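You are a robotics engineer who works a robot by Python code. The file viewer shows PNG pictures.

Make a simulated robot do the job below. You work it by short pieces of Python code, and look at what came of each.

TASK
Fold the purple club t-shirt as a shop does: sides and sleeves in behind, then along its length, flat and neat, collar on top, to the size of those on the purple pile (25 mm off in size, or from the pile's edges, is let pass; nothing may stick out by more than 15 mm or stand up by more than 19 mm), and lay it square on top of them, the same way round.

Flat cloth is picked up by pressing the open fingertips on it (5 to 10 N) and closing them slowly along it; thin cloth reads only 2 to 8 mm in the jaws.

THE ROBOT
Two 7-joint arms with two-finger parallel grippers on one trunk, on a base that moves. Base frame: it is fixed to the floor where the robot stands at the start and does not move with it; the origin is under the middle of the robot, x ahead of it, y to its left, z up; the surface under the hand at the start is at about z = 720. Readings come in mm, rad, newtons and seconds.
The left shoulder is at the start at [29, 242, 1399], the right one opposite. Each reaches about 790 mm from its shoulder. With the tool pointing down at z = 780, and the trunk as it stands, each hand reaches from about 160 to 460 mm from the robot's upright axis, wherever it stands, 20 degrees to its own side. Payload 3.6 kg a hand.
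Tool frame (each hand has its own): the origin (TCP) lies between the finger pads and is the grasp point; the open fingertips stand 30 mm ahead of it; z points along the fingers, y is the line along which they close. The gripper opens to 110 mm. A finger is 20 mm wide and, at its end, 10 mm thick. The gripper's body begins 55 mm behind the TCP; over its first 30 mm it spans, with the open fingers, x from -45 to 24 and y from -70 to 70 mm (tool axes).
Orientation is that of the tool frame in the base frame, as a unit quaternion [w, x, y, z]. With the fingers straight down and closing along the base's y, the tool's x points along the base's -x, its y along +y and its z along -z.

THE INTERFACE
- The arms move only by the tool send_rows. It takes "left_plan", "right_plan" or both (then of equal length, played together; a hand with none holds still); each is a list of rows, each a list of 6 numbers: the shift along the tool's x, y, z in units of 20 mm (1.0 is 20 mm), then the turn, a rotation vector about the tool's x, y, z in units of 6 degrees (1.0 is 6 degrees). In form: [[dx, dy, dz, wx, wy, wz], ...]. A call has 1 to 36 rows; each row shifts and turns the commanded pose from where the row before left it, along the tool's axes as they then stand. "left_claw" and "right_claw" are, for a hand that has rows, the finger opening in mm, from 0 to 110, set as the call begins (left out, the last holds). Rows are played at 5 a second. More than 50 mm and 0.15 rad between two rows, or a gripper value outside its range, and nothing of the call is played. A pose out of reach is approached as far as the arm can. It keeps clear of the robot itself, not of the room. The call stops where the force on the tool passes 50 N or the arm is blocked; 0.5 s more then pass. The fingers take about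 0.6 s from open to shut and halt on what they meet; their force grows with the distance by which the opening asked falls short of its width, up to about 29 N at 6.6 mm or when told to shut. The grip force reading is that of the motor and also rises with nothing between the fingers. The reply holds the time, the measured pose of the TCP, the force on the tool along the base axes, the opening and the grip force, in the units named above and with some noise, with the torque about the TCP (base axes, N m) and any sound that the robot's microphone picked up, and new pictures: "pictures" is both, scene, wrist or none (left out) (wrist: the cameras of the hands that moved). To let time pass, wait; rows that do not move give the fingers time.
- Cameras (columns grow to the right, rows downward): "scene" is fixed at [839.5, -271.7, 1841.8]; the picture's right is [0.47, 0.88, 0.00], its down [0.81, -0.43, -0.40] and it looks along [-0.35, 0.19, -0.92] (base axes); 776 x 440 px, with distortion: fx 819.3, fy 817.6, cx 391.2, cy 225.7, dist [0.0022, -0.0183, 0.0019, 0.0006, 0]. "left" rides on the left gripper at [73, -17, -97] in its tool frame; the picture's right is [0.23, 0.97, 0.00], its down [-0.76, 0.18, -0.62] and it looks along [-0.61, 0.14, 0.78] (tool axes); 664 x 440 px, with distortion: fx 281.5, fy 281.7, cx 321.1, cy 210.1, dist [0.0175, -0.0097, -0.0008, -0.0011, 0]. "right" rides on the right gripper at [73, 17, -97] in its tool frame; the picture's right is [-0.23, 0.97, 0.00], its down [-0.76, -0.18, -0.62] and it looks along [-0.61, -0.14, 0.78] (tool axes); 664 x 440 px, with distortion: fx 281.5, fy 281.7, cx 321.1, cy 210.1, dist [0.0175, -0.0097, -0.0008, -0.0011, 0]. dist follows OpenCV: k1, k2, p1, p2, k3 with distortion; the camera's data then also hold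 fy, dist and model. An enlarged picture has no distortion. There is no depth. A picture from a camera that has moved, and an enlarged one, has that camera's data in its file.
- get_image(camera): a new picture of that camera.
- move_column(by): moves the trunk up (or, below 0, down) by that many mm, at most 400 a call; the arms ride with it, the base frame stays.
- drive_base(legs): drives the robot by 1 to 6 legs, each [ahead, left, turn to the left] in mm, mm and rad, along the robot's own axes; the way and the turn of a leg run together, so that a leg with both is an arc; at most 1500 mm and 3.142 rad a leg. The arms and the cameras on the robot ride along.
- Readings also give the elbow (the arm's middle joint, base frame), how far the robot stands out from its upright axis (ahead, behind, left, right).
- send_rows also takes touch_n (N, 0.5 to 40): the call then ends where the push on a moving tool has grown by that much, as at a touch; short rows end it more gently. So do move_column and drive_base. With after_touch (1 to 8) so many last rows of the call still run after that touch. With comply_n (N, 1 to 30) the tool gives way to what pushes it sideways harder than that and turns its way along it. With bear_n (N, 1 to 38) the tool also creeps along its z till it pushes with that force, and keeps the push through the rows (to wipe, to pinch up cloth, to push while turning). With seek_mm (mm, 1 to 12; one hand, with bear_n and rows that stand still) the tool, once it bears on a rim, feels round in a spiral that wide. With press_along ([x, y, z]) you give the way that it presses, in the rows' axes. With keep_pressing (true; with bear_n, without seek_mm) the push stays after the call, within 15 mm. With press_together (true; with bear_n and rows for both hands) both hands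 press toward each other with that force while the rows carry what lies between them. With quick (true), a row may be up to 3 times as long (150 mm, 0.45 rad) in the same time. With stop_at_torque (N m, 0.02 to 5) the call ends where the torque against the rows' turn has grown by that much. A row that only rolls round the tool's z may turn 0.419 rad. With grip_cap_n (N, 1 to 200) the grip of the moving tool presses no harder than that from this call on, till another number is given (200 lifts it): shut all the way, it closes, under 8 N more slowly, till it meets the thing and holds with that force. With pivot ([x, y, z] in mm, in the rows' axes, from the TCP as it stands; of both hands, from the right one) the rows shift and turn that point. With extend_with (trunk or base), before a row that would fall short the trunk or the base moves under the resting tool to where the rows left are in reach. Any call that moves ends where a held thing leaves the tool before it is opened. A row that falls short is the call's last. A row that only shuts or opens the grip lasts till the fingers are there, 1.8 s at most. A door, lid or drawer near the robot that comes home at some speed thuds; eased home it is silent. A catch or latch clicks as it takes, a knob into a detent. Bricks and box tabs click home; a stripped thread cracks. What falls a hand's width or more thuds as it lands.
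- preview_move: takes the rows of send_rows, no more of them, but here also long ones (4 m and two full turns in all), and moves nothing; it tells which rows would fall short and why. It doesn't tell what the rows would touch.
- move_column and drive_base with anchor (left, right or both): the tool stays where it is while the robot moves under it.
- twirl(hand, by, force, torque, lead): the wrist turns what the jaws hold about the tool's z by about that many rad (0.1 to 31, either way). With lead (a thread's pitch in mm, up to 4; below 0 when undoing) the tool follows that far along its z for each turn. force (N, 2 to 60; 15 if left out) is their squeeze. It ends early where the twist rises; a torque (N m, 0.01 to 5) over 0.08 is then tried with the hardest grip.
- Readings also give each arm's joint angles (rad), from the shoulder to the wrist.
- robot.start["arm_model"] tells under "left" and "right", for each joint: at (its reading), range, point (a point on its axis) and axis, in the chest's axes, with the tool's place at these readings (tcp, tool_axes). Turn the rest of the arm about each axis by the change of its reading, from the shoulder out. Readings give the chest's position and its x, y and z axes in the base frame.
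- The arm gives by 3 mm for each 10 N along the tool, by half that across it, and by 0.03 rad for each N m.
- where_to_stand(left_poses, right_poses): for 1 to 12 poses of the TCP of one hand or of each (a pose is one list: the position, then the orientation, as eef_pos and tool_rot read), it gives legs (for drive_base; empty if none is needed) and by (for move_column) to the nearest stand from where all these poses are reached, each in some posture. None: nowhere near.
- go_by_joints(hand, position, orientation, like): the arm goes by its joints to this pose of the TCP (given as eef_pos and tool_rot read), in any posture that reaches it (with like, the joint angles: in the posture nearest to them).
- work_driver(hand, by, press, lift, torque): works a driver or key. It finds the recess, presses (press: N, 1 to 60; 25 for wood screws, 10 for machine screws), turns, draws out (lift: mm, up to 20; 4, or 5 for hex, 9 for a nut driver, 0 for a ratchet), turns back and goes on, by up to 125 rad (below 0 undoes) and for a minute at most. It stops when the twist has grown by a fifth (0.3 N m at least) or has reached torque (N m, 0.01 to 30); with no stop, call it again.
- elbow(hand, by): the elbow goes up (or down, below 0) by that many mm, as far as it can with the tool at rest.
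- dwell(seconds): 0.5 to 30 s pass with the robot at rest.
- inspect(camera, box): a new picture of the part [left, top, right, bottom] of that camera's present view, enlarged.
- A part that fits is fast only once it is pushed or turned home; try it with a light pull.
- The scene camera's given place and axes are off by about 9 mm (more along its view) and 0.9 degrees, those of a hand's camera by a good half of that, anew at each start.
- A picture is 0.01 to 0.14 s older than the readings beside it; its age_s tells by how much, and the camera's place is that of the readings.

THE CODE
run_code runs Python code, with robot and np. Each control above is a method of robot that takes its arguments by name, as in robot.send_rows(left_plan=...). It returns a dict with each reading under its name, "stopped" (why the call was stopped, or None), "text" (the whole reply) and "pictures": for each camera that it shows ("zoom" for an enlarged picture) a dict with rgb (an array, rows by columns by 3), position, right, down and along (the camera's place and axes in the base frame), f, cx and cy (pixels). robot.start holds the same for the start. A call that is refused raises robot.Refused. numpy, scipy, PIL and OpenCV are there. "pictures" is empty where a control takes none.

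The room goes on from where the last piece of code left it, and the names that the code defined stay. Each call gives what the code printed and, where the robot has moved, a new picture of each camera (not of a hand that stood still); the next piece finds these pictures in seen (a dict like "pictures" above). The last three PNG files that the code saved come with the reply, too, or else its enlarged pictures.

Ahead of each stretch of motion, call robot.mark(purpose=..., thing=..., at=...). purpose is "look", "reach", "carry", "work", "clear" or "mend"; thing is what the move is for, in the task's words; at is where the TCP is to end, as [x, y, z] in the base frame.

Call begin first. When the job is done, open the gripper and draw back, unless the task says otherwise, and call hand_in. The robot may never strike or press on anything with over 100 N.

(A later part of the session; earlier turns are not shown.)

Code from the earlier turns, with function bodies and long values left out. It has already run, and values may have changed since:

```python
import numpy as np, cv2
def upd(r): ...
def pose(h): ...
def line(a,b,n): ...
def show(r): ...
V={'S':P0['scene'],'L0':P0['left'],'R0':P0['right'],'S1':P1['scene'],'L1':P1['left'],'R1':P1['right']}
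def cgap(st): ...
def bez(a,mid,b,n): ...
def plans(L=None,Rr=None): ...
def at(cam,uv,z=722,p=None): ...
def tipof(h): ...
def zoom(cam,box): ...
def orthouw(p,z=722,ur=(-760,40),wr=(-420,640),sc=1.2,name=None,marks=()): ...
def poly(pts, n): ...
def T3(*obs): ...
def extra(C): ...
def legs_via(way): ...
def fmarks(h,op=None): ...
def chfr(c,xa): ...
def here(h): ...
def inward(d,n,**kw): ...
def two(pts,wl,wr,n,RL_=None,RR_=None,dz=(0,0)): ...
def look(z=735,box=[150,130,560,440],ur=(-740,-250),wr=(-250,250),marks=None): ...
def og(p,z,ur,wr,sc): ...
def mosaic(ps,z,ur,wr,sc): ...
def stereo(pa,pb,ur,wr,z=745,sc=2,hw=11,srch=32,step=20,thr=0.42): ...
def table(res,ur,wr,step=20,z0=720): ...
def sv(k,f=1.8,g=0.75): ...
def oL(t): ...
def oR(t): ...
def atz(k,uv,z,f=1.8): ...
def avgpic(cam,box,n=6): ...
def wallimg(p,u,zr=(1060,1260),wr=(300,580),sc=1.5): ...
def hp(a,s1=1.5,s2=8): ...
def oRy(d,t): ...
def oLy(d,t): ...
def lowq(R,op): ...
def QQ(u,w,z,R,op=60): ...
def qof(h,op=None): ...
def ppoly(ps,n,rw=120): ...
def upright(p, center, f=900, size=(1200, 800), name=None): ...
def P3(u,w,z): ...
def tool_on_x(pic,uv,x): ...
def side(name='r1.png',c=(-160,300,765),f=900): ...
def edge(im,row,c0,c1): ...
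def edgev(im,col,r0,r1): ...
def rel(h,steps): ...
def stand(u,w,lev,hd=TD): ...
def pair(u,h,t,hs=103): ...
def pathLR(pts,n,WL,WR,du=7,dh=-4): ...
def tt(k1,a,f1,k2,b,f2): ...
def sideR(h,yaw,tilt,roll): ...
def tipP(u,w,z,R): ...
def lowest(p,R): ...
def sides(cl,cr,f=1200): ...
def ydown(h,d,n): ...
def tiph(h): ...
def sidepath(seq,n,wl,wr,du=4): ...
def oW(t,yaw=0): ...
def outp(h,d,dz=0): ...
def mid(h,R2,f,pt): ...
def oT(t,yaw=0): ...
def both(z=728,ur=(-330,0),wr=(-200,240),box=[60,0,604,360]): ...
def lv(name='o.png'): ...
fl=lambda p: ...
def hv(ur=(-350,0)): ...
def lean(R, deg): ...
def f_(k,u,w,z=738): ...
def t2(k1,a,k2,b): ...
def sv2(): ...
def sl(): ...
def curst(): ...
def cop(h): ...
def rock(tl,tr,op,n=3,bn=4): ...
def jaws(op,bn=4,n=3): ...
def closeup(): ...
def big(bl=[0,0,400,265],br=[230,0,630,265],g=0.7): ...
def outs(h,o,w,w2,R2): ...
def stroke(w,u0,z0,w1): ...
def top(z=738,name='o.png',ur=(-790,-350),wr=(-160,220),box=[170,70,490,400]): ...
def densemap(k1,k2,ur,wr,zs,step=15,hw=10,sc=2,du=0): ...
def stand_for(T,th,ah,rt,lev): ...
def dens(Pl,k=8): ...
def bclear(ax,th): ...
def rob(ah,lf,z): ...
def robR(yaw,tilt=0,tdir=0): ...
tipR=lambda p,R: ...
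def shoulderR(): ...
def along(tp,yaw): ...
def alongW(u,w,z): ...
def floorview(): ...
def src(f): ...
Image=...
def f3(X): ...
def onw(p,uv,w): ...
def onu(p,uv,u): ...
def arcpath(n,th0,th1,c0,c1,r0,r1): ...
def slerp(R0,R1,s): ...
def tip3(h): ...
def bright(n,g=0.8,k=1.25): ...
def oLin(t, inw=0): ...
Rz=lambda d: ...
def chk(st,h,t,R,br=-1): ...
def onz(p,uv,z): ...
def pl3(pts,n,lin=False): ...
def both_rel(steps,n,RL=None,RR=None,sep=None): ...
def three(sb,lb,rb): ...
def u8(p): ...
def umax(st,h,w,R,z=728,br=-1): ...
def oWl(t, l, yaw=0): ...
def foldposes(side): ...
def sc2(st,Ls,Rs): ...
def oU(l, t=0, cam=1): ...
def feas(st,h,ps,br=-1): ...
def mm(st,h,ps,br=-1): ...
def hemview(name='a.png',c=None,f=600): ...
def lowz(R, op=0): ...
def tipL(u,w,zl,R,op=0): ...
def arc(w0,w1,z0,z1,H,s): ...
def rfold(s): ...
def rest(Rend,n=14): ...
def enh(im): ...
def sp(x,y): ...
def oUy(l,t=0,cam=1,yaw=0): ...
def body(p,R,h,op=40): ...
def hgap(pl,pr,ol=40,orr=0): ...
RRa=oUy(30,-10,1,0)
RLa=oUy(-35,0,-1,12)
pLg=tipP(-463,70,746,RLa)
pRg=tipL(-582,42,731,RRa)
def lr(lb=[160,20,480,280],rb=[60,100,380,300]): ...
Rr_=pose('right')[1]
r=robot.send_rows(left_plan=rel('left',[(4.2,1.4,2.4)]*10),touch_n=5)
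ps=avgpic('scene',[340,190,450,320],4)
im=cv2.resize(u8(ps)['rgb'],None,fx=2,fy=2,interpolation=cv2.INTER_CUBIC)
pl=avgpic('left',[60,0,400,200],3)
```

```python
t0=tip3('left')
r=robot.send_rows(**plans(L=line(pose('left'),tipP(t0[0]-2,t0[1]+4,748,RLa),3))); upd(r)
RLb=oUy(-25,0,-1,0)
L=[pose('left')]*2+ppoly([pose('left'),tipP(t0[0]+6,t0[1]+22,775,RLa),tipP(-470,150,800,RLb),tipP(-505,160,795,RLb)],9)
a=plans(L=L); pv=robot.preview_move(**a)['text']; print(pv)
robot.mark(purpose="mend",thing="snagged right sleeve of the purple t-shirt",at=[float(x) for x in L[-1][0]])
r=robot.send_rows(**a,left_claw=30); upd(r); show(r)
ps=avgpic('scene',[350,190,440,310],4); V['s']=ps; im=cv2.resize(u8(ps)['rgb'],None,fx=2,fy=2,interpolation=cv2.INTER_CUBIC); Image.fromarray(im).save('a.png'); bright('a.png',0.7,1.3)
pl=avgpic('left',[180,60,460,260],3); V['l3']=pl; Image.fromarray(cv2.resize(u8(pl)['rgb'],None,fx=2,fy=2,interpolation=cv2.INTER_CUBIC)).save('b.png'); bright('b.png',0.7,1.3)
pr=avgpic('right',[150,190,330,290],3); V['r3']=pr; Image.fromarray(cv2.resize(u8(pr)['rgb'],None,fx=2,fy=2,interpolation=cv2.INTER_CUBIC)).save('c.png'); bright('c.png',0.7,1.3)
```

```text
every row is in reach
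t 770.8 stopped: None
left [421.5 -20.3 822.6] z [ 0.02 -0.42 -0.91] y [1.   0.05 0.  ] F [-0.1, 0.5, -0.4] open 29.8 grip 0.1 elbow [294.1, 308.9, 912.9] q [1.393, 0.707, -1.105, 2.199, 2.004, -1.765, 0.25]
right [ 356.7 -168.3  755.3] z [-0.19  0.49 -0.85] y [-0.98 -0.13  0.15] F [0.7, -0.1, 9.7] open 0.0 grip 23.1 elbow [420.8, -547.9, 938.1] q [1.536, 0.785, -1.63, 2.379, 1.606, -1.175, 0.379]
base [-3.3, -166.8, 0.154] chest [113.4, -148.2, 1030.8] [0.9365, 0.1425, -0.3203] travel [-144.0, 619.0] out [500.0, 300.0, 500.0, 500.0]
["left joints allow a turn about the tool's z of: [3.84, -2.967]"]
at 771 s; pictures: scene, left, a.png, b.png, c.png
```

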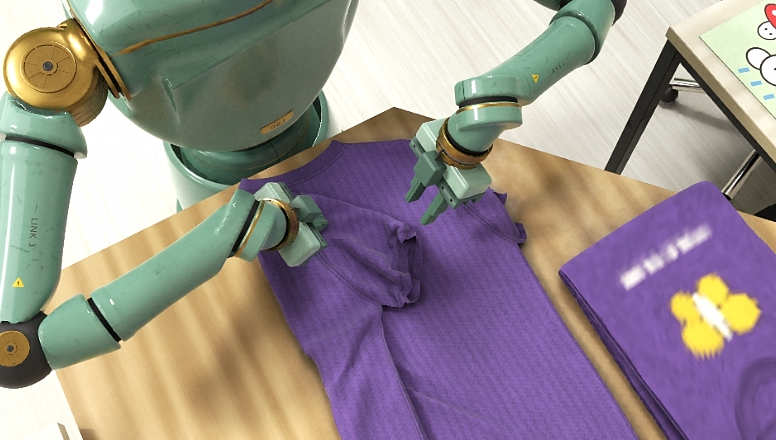

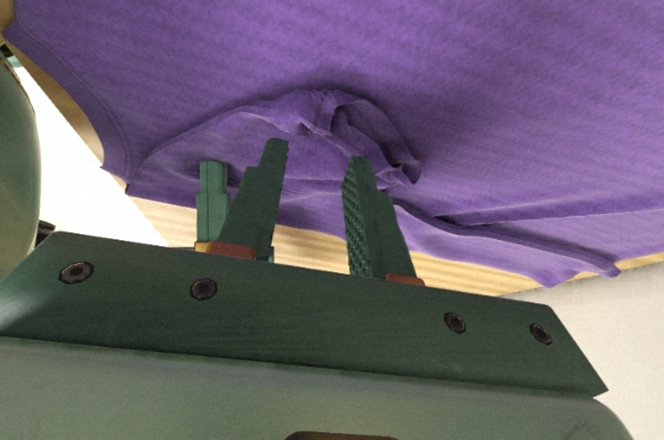

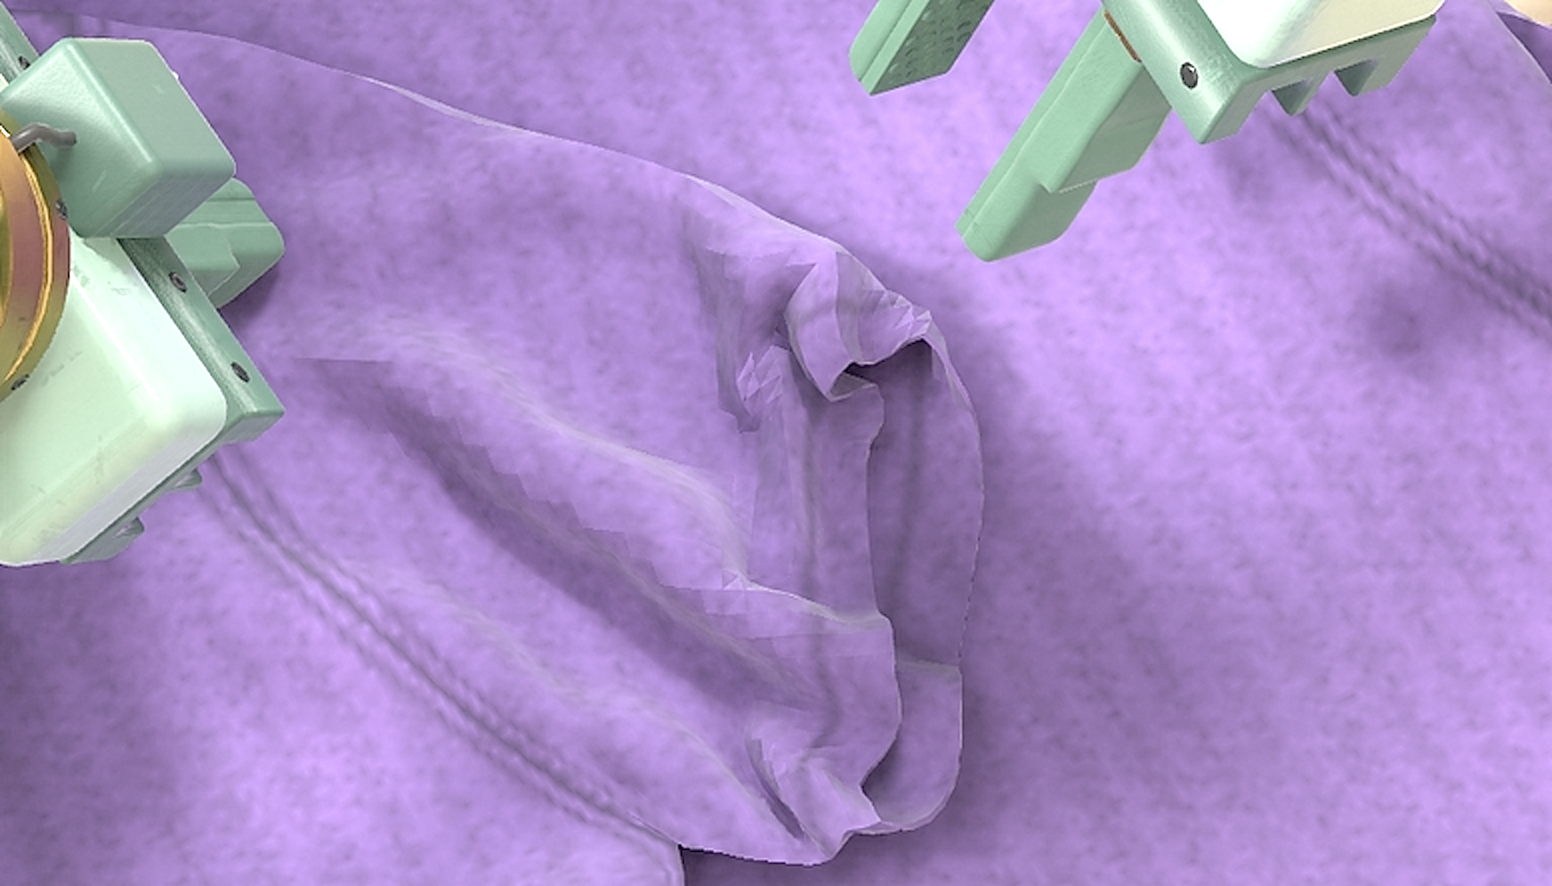

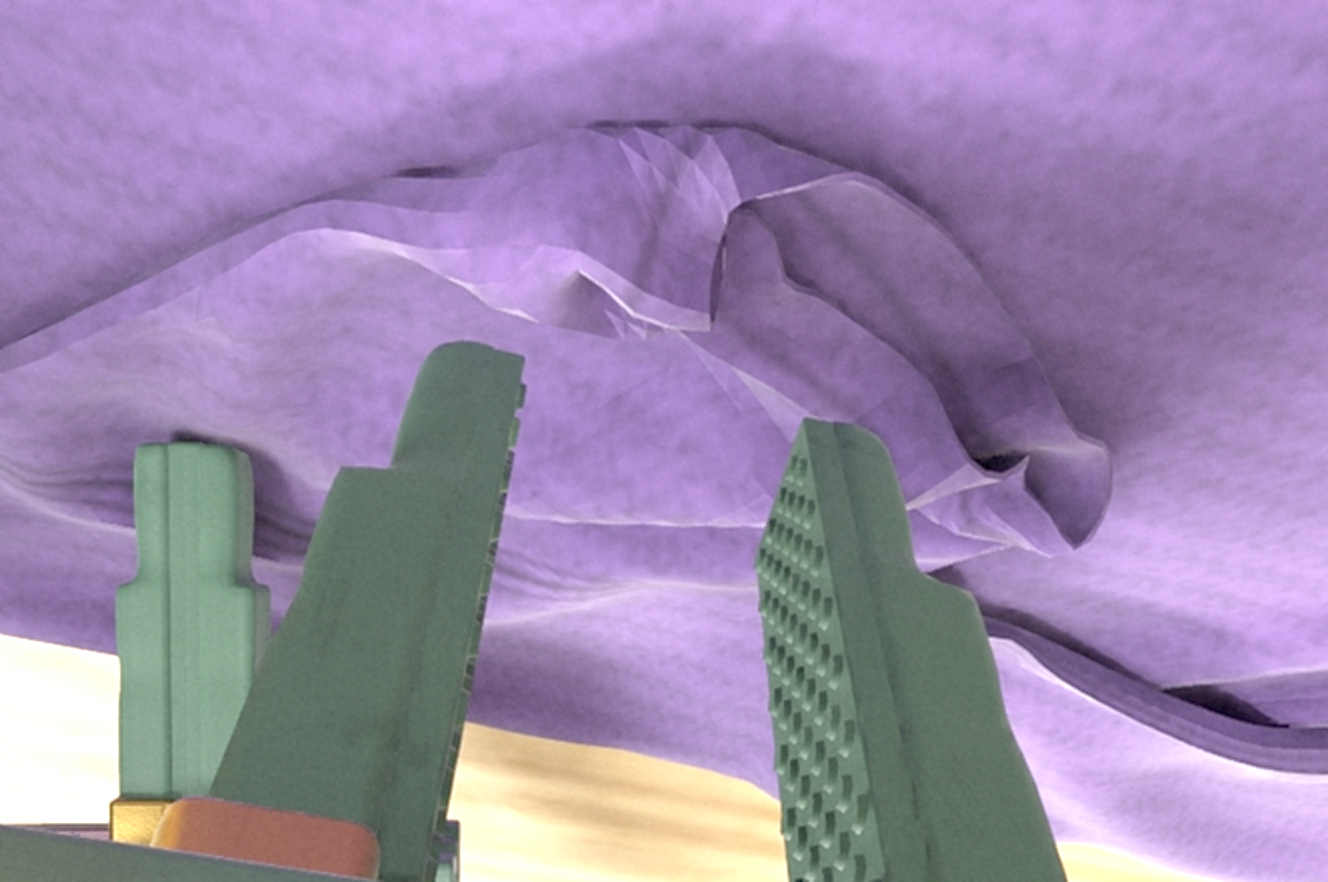

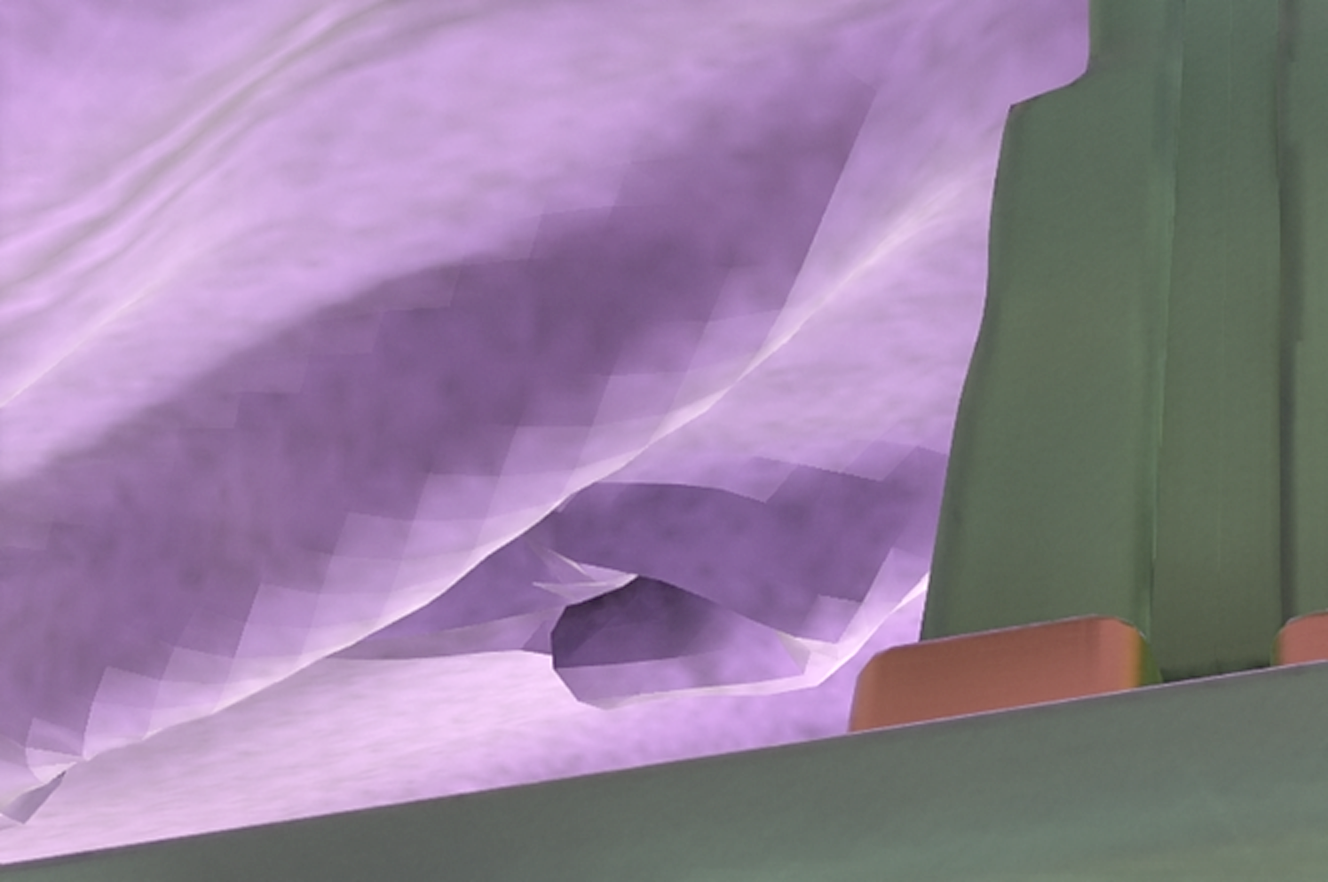

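```python
for a_,b_ in [((835,400),(712,328)),((930,335),(738,205)),((760,385),(625,325)),((835,252),(582,272))]:
    print(tt('s',a_,2,'l3',b_,2))
print(tt('r3',(600,707),2,'l3',(712,328),2), tt('r3',(560,580),2,'l3',(625,325),2))
```

```text
([-491.0, 123.6, 742.1], [[-0.1, -0.1], [0.1, 0.0]])
([-493.9, 147.3, 740.5], [[0.6, 0.4], [-1.2, 0.4]])
([-503.5, 113.5, 736.4], [[-0.6, -0.6], [0.8, -0.1]])
([-514.3, 137.9, 750.8], [[1.7, 1.6], [-3.2, 0.8]])
([-492.3, 128.1, 746.0], [[-1.6, 1.2], [-1.0, -0.8]]) ([-500.5, 110.5, 735.8], [[15.3, -9.3], [8.0, 6.4]])
at 771 s; pictures: none, as the robot has not moved
```

```python
RLc=oWl(0,-8,-30)
ph=tipP(-497,131,770,RLc); pg=tipP(-497,131,736.5,RLc)
L=line(pose('left'),ph,10)+line(ph,pg,4)
print(min(hgap(x,pose('right')) for x in L))
a=plans(L=L); pv=robot.preview_move(**a)['text']; print(pv,np.linalg.norm(np.array(a['left_plan'])[:,3:],axis=1).max())
if pv.startswith('every'):
    r=robot.send_rows(**a,left_claw=34); upd(r); show(r)
    pl=avgpic('left',[200,60,440,260],2); Image.fromarray(cv2.resize(u8(pl)['rgb'],None,fx=1.6,fy=1.6,interpolation=cv2.INTER_CUBIC)).save('a.png'); bright('a.png',0.7,1.3)
    r=robot.send_rows(left_plan=[[0]*6]*5,left_claw=0,grip_cap_n=25); upd(r); show(r)
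    pl=avgpic('left',[200,60,440,260],2); Image.fromarray(cv2.resize(u8(pl)['rgb'],None,fx=1.6,fy=1.6,interpolation=cv2.INTER_CUBIC)).save('b.png'); bright('b.png',0.7,1.3)
```

```text
22.308535736113747
every row is in reach 1.2805092632249606
t 773.9 stopped: None
left [431.3 -57.1 766.3] z [ 0.   -0.13 -0.99] y [ 0.46  0.88 -0.12] F [0.1, 0.4, 0.0] open 33.8 grip 0.0 elbow [355.9, 248.1, 942.8] q [1.606, 0.463, -1.496, 2.039, 1.904, -1.819, 1.497]
right [ 356.6 -168.3  755.3] z [-0.19  0.49 -0.85] y [-0.98 -0.13  0.15] F [0.9, -0.1, 9.5] open 0.0 grip 22.5 elbow [420.8, -547.9, 938.1] q [1.534, 0.785, -1.63, 2.379, 1.606, -1.175, 0.377]
base [-3.3, -166.8, 0.154] chest [113.3, -148.2, 1030.9] [0.9366, 0.1425, -0.3201] travel [-144.0, 619.0] out [510.0, 300.0, 420.0, 500.0]
["left joints allow a turn about the tool's z of: [4.887, -1.571]"]
t 775.9 stopped: None
left [431.4 -56.8 765.8] z [ 0.01 -0.14 -0.99] y [ 0.46  0.88 -0.12] F [0.0, 0.4, -0.1] open 2.2 grip 28.8 elbow [355.1, 249.3, 941.9] q [1.602, 0.466, -1.494, 2.044, 1.892, -1.813, 1.494]
right [ 356.6 -168.3  755.3] z [-0.19  0.49 -0.85] y [-0.98 -0.13  0.15] F [0.9, -0.3, 9.5] open 0.0 grip 22.4 elbow [420.8, -547.9, 938.1] q [1.534, 0.785, -1.63, 2.379, 1.606, -1.175, 0.377]
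base [-3.3, -166.8, 0.154] chest [113.2, -148.3, 1031.0] [0.9366, 0.1425, -0.32] travel [-144.0, 619.0] out [510.0, 300.0, 420.0, 500.0]
["left joints allow a turn about the tool's z of: [4.887, -1.571]"]
at 776 s; pictures: scene, left, a.png, b.png
```

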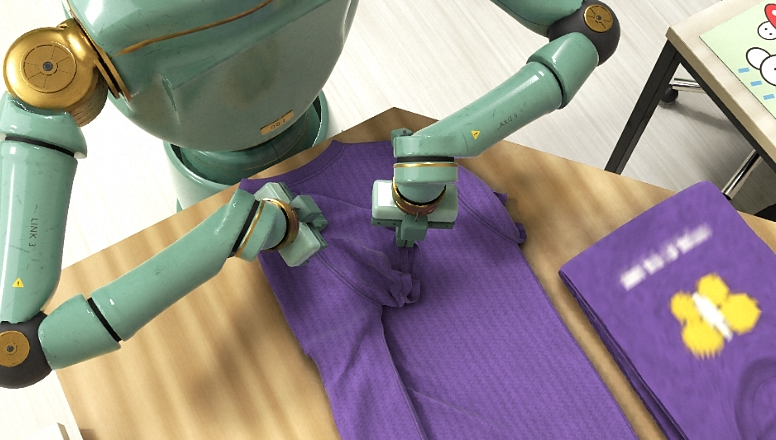

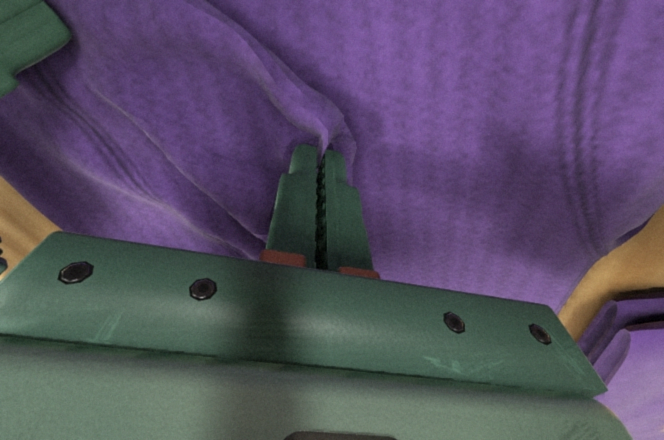

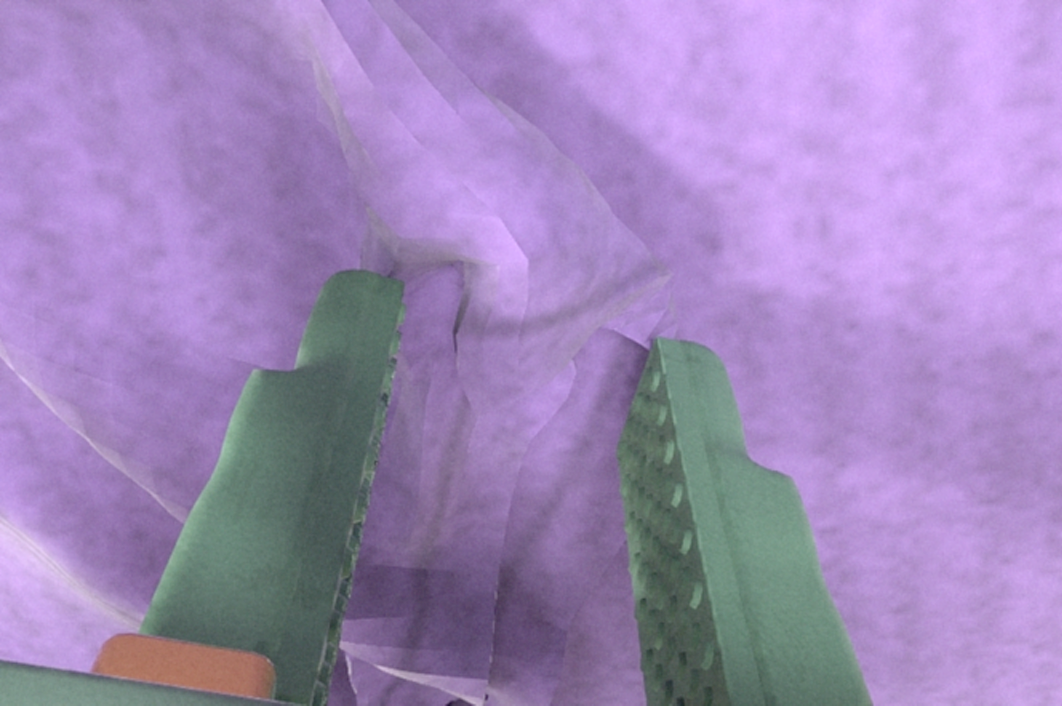

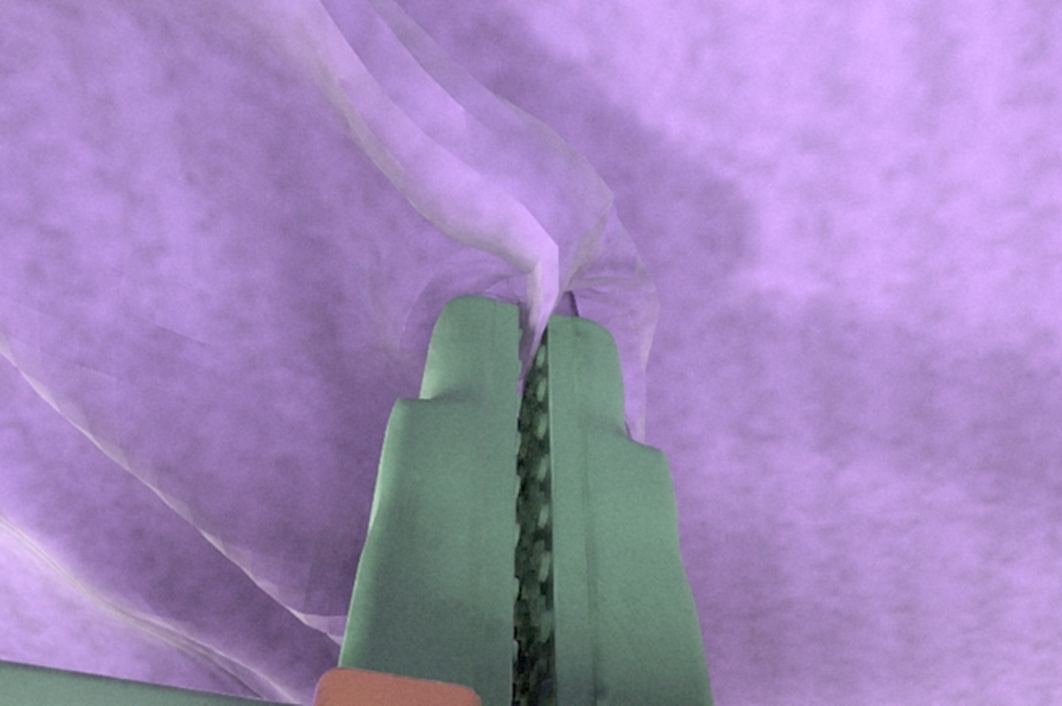

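```python
r=robot.send_rows(left_plan=rel('left',[(-0.5,4,3.0)]*5+[(-1.5,4.5,0)]*5),touch_n=4); upd(r); show(r); print(tip3('left'))
ps=avgpic('scene',[330,180,450,320],3); V['s']=ps; im=cv2.resize(u8(ps)['rgb'],None,fx=2,fy=2,interpolation=cv2.INTER_CUBIC); Image.fromarray(im).save('a.png'); bright('a.png',0.7,1.3)
pl=avgpic('left',[60,0,440,280],2); Image.fromarray(cv2.resize(u8(pl)['rgb'],None,fx=1.8,fy=1.8,interpolation=cv2.INTER_CUBIC)).save('b.png'); bright('b.png',0.7,1.3)
```

```text
t 778.3 stopped: None
left [419.4 -16.4 781.3] z [ 0.   -0.14 -0.99] y [ 0.46  0.88 -0.12] F [-0.9, -2.6, -0.8] open 2.2 grip 28.6 elbow [333.0, 286.0, 956.2] q [1.632, 0.609, -1.477, 2.147, 1.953, -1.817, 1.459]
right [ 356.7 -168.1  755.4] z [-0.19  0.49 -0.85] y [-0.98 -0.13  0.15] F [1.0, 1.5, 9.3] open 0.0 grip 22.8 elbow [420.8, -547.9, 938.1] q [1.534, 0.784, -1.63, 2.377, 1.604, -1.173, 0.377]
base [-3.3, -166.9, 0.154] chest [113.2, -148.4, 1031.0] [0.9366, 0.1425, -0.32] travel [-144.0, 619.0] out [500.0, 300.0, 460.0, 500.0]
["left joints allow a turn about the tool's z of: [4.887, -1.571]"]
[-507.30915721  172.1920399   751.58879646]
at 778 s; pictures: scene, left, a.png, b.png
```

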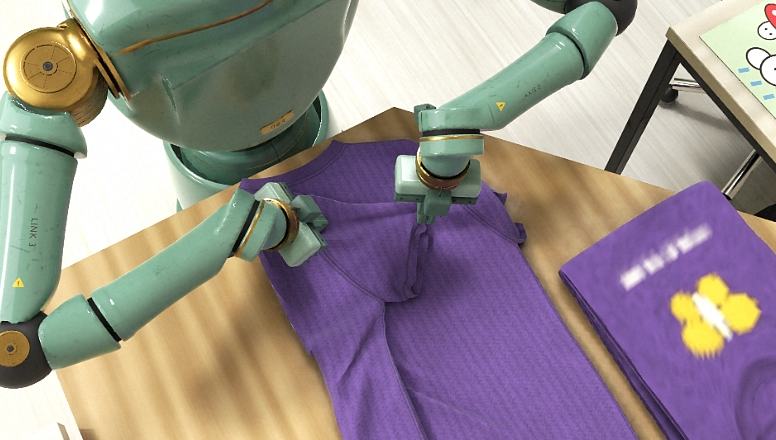

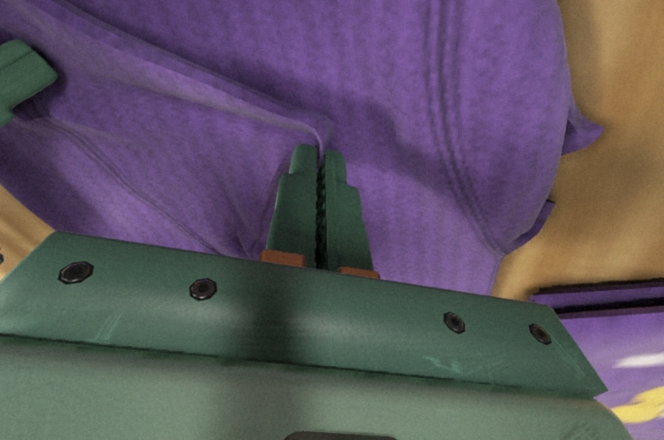

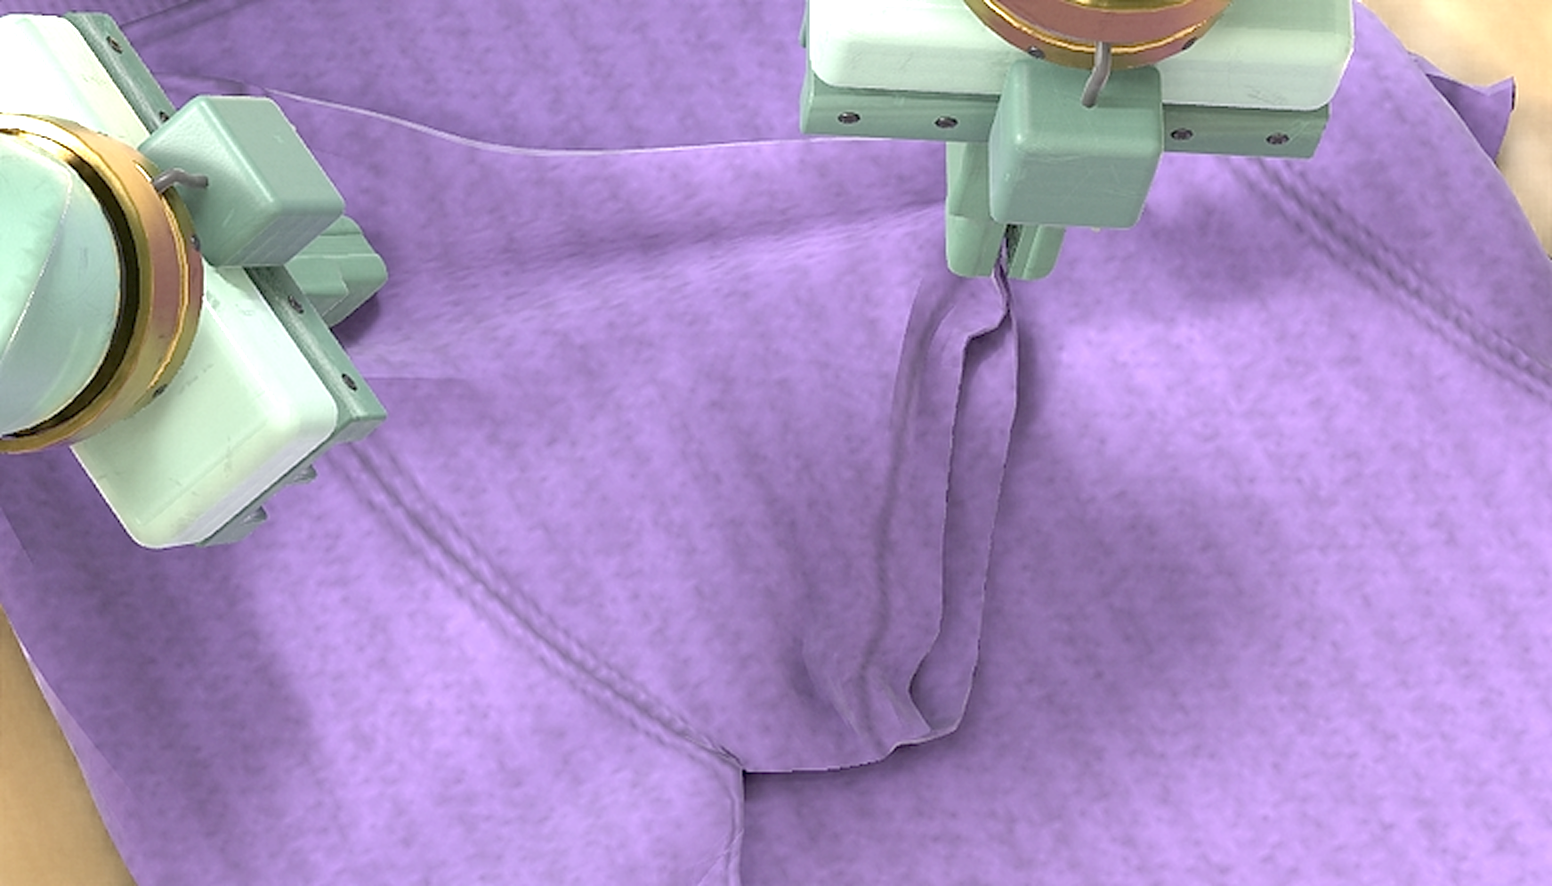

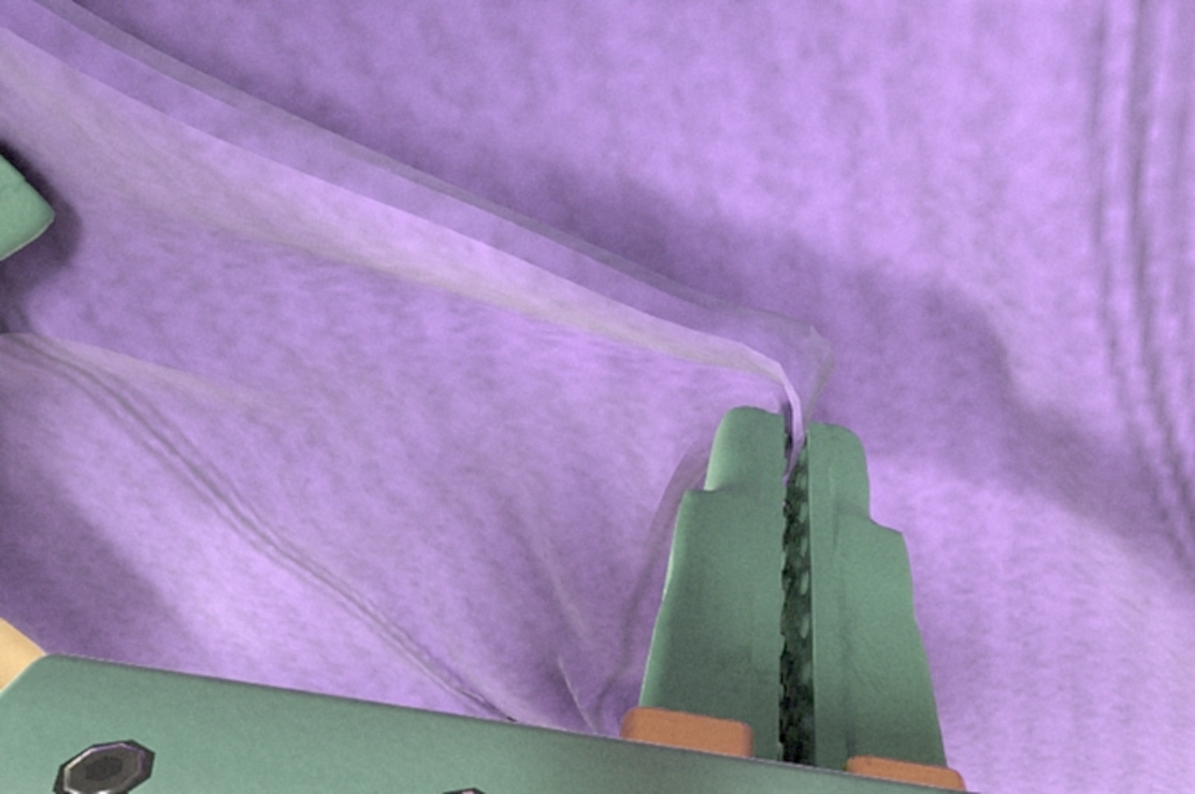

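```python
RLd=oWl(-5,-25,-25)
pRo=tipP(-470,-330,850,oUy(10,0,1,0))
for wout,zout in [(-115,930),(-90,935),(-130,900)]:
    way=[pose('left'),tipP(-512,155,765,RLc),tipP(-525,80,850,slerp(RLc,RLd,0.6)),tipP(-540,-20,915,RLd),tipP(-545,wout,zout,RLd)]
    L=[pose('left')]*5+ppoly(way,16)
    t0=tip3('right')
    Rt=ppoly([pose('right'),tipP(t0[0],t0[1]-8,765,RRa),tipP(-520,-120,800,oUy(22,-8,1,0)),pRo],16); Rt+=[Rt[-1]]*5
    print(min(hgap(a_,b_) for a_,b_ in zip(L,Rt)).round(0),robot.preview_move(**plans(L=L,Rr=Rt))['text'][:400])
```

```text
62.0 every row is in reach
62.0 every row is in reach
62.0 every row is in reach
at 778 s; pictures: scene
```

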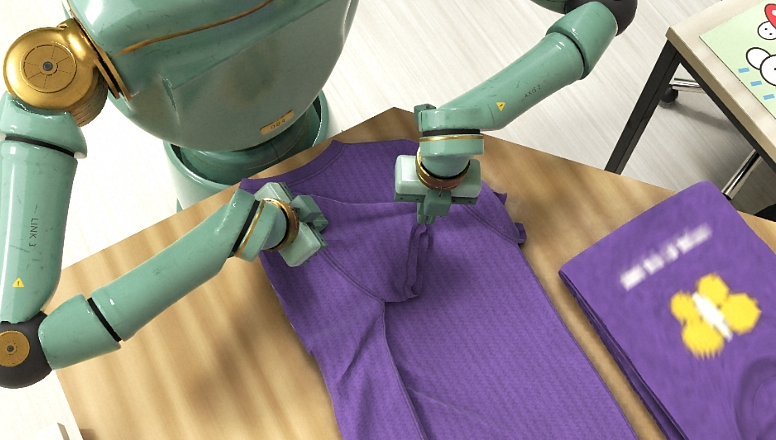

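```python
way=[pose('left'),tipP(-515,160,765,RLc),tipP(-530,135,835,slerp(RLc,RLd,0.3)),tipP(-538,92,890,slerp(RLc,RLd,0.6)),tipP(-543,0,952,RLd),tipP(-545,-70,962,RLd),tipP(-545,-122,945,RLd),tipP(-545,-130,930,RLd)]
t0=tip3('right')
L=line(pose('left'),tipP(-509,168,752,RLc),2); L+=[L[-1]]*5+ppoly([L[-1]]+way[1:],20)
Rt=[pose('right')]*2+ppoly([pose('right'),tipP(t0[0],t0[1]-8,765,RRa),tipP(-520,-120,800,oUy(22,-8,1,0)),pRo],14); Rt+=[Rt[-1]]*(len(L)-len(Rt))
a=plans(L=L,Rr=Rt); pv=robot.preview_move(**a)['text']
print(min(hgap(a_,b_) for a_,b_ in zip(L,Rt)).round(0),pv,np.linalg.norm(np.array(a['right_plan'])[:,:3],axis=1).max())
if pv.startswith('every'):
    robot.mark(purpose="mend",thing="right flap of the purple t-shirt, lay it afresh",at=[float(x) for x in L[-1][0]])
    r=robot.send_rows(**a); upd(r); show(r)
    ps=avgpic('scene',[100,100,700,440],3); V['s2']=ps
    orthouw(u8(ps),z=728,ur=(-760,-200),wr=(-250,340),sc=1.8,name='b.png'); bright('b.png',0.8,1.2)
```

```text
59.0 every row is in reach 1.8590128192271151
t 784.2 stopped: None
left [ 396.7 -310.5  956.4] z [-0.07 -0.43 -0.9 ] y [ 0.39  0.82 -0.42] F [-0.1, 0.5, -0.5] open 2.2 grip 29.2 elbow [403.8, 53.0, 1063.3] q [2.007, -0.19, -1.33, 1.59, 2.196, -1.602, 1.716]
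right [ 479.6 -525.5  876.9] z [-0.01  0.17 -0.99] y [-1.   -0.04  0.  ] F [0.3, 0.4, -0.2] open 0.0 grip 22.5 elbow [227.9, -692.0, 1028.1] q [1.845, 1.625, -1.379, 2.059, 2.426, -1.962, -0.367]
base [-3.3, -166.8, 0.156] chest [114.2, -148.4, 1029.4] [0.9359, 0.1425, -0.3222] travel [-144.0, 619.0] out [500.0, 300.0, 300.0, 620.0]
["left joints allow a turn about the tool's z of: [5.061, -1.92]", "right joints allow a turn about the tool's z of: [3.316, -2.618]"]
at 785 s; pictures: scene, right, left, b.png
```

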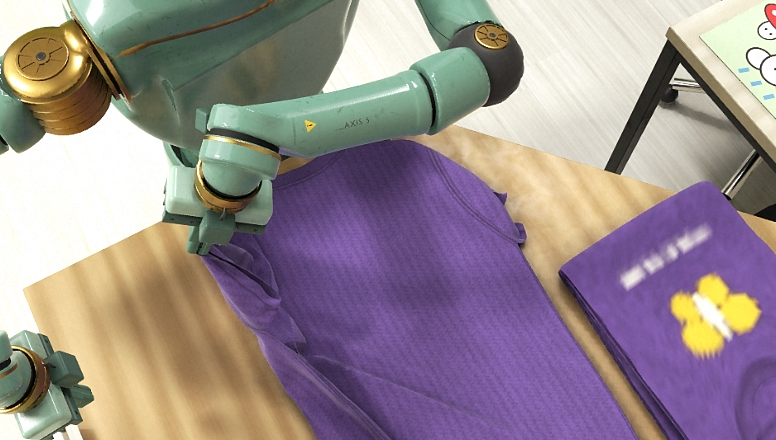

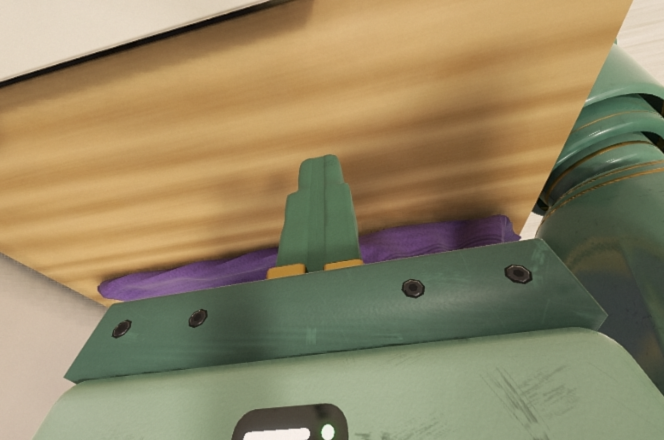

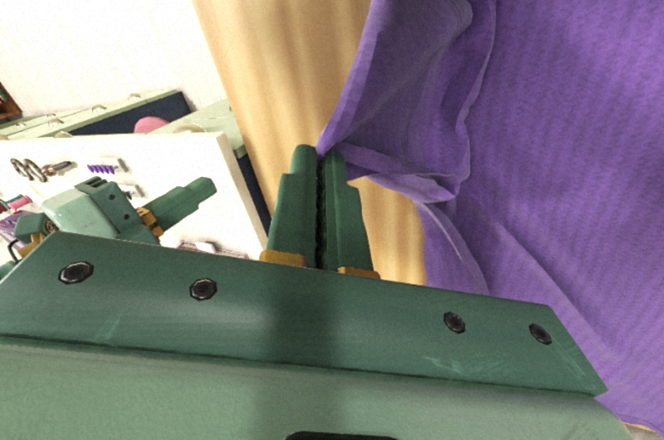

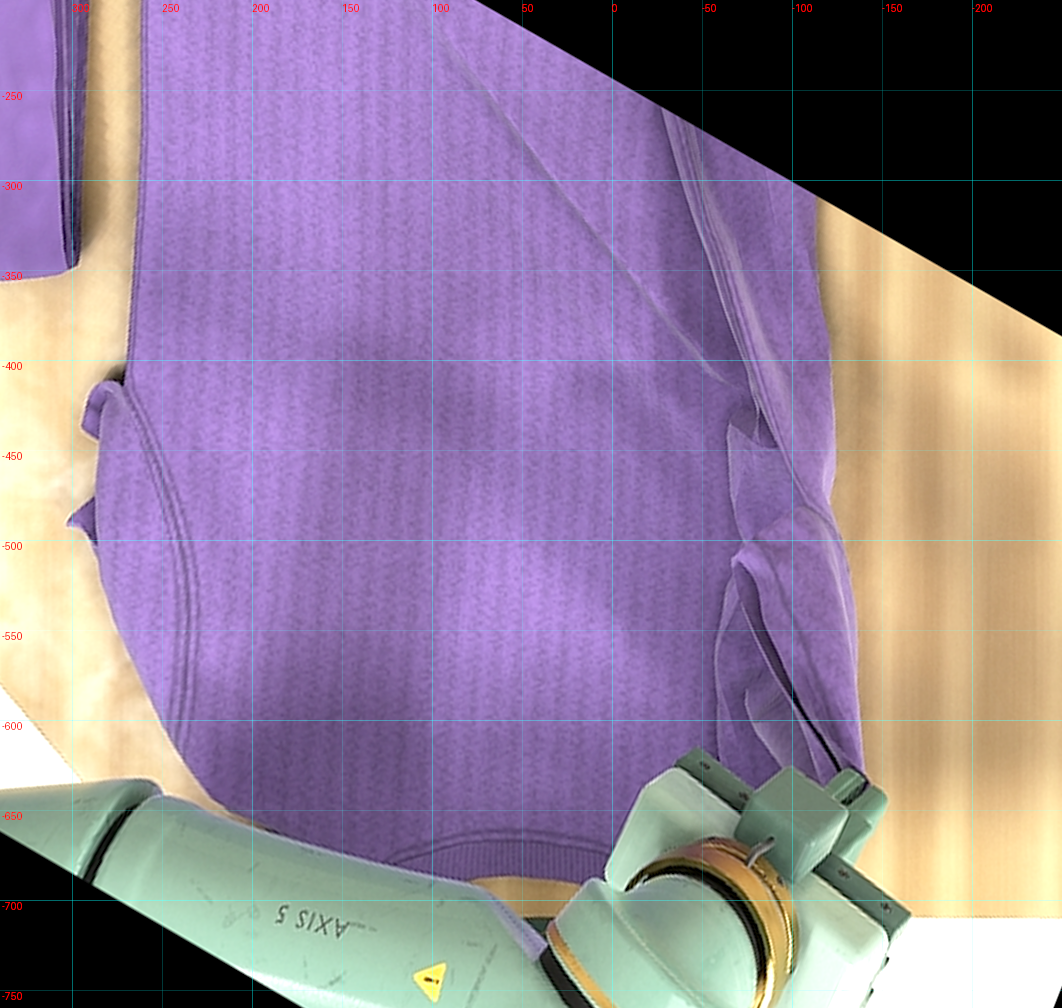

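```python
pl=avgpic('left',[320,0,664,330],3); V['l3']=pl; Image.fromarray(cv2.resize(u8(pl)['rgb'],None,fx=2,fy=2,interpolation=cv2.INTER_CUBIC)).save('a.png'); bright('a.png',0.8,1.15)
ps=avgpic('scene',[180,210,420,440],3); V['s']=ps; im=cv2.resize(u8(ps)['rgb'],None,fx=2,fy=2,interpolation=cv2.INTER_CUBIC); Image.fromarray(im).save('b.png'); bright('b.png',0.7,1.3)
```

```text
at 785 s; pictures: a.png, b.png
```

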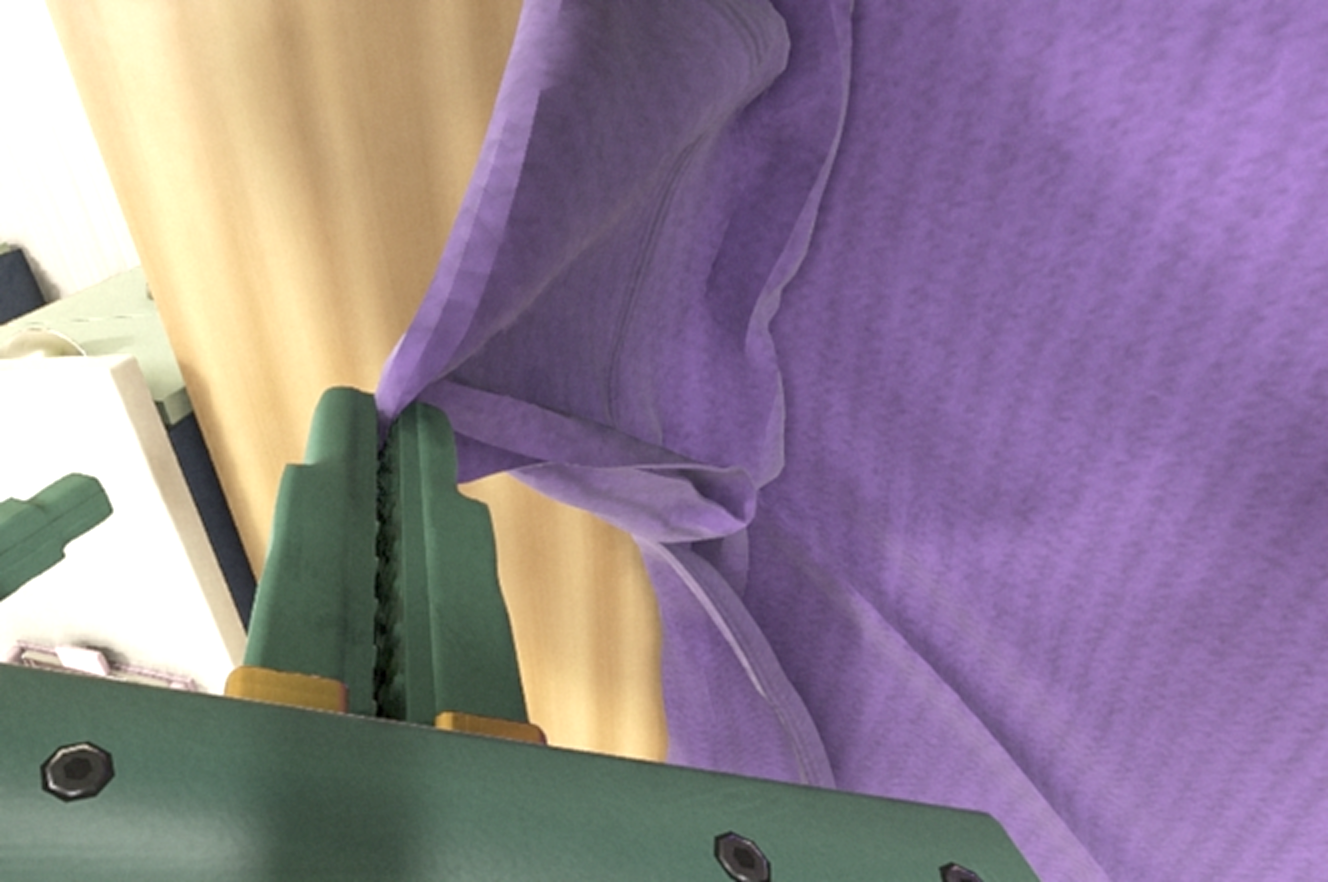

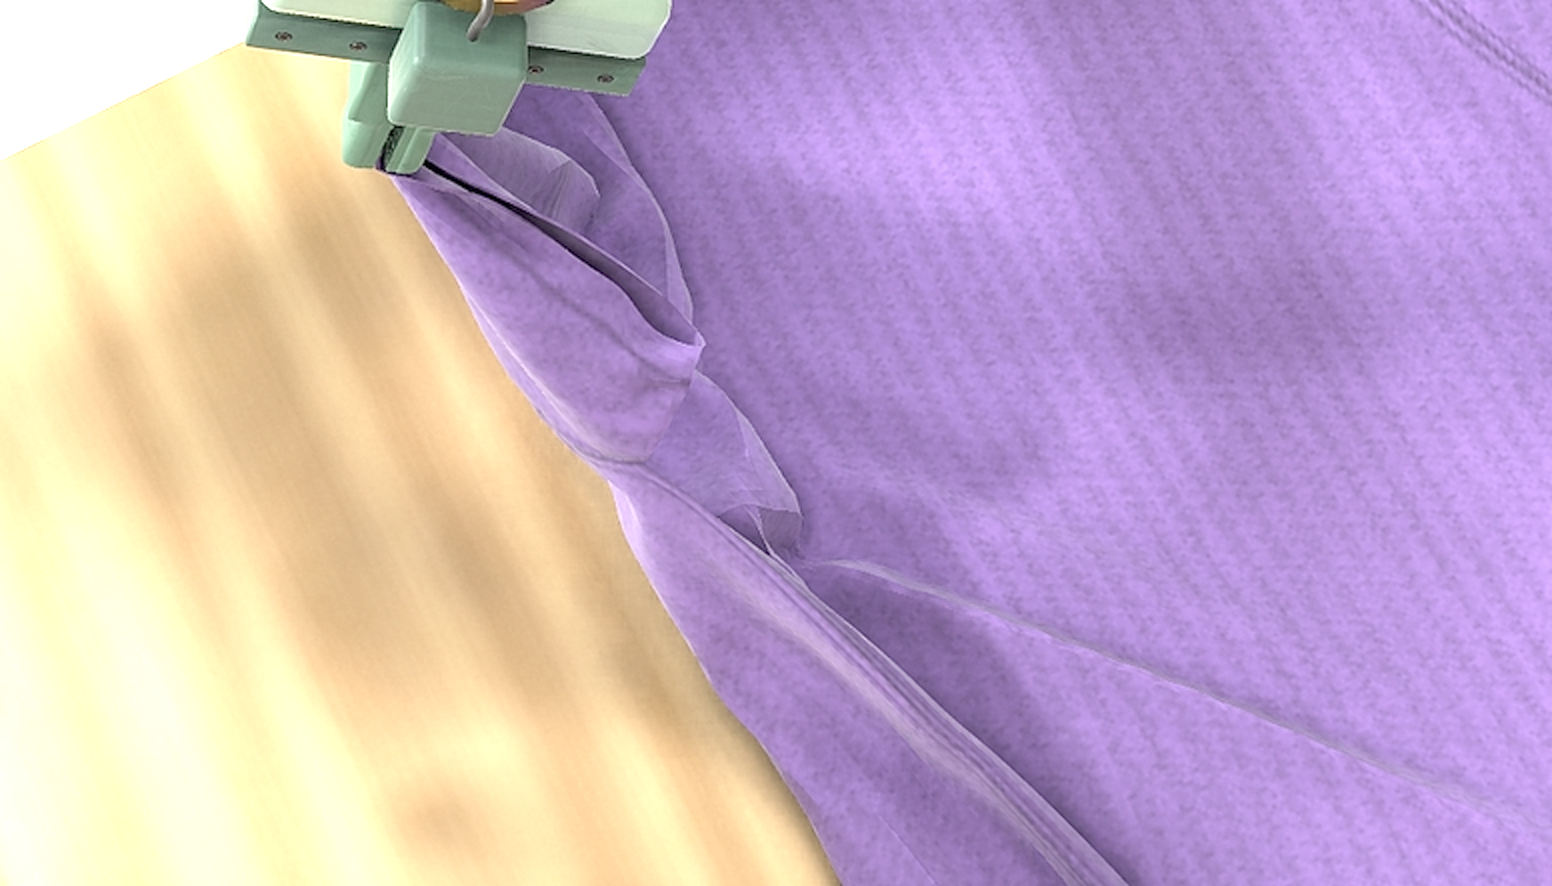

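```python
import inspect as _ins
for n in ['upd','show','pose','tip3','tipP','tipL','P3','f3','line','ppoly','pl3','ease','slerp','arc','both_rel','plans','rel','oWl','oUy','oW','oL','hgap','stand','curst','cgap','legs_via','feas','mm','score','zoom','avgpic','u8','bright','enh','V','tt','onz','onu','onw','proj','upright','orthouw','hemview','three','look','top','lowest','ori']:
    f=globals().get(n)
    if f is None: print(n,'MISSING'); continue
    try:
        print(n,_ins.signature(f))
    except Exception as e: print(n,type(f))
print(tip3('left'),tip3('right'),curst())
```

```text
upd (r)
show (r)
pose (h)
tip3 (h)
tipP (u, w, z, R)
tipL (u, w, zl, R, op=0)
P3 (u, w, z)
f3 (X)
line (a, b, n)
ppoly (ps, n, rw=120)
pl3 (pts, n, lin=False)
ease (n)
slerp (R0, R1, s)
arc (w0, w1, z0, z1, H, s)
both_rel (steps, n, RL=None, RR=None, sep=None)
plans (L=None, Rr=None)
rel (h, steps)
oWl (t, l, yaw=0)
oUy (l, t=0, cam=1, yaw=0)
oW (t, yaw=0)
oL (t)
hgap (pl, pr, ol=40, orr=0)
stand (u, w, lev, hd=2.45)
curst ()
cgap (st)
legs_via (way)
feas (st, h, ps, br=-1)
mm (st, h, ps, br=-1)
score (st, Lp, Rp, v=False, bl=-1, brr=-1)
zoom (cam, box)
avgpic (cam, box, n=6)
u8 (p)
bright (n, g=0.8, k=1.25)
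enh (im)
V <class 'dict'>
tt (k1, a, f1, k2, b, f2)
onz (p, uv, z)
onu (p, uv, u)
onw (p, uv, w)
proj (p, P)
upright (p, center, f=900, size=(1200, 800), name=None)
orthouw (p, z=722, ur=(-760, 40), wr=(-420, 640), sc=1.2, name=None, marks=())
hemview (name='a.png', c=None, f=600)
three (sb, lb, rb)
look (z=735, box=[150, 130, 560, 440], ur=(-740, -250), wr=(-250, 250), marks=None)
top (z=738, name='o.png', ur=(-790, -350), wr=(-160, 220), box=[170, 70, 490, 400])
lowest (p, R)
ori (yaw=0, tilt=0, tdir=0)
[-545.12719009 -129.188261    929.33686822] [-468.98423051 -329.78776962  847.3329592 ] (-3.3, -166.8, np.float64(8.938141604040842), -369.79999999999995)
at 785 s; pictures: none, as the robot has not moved
```

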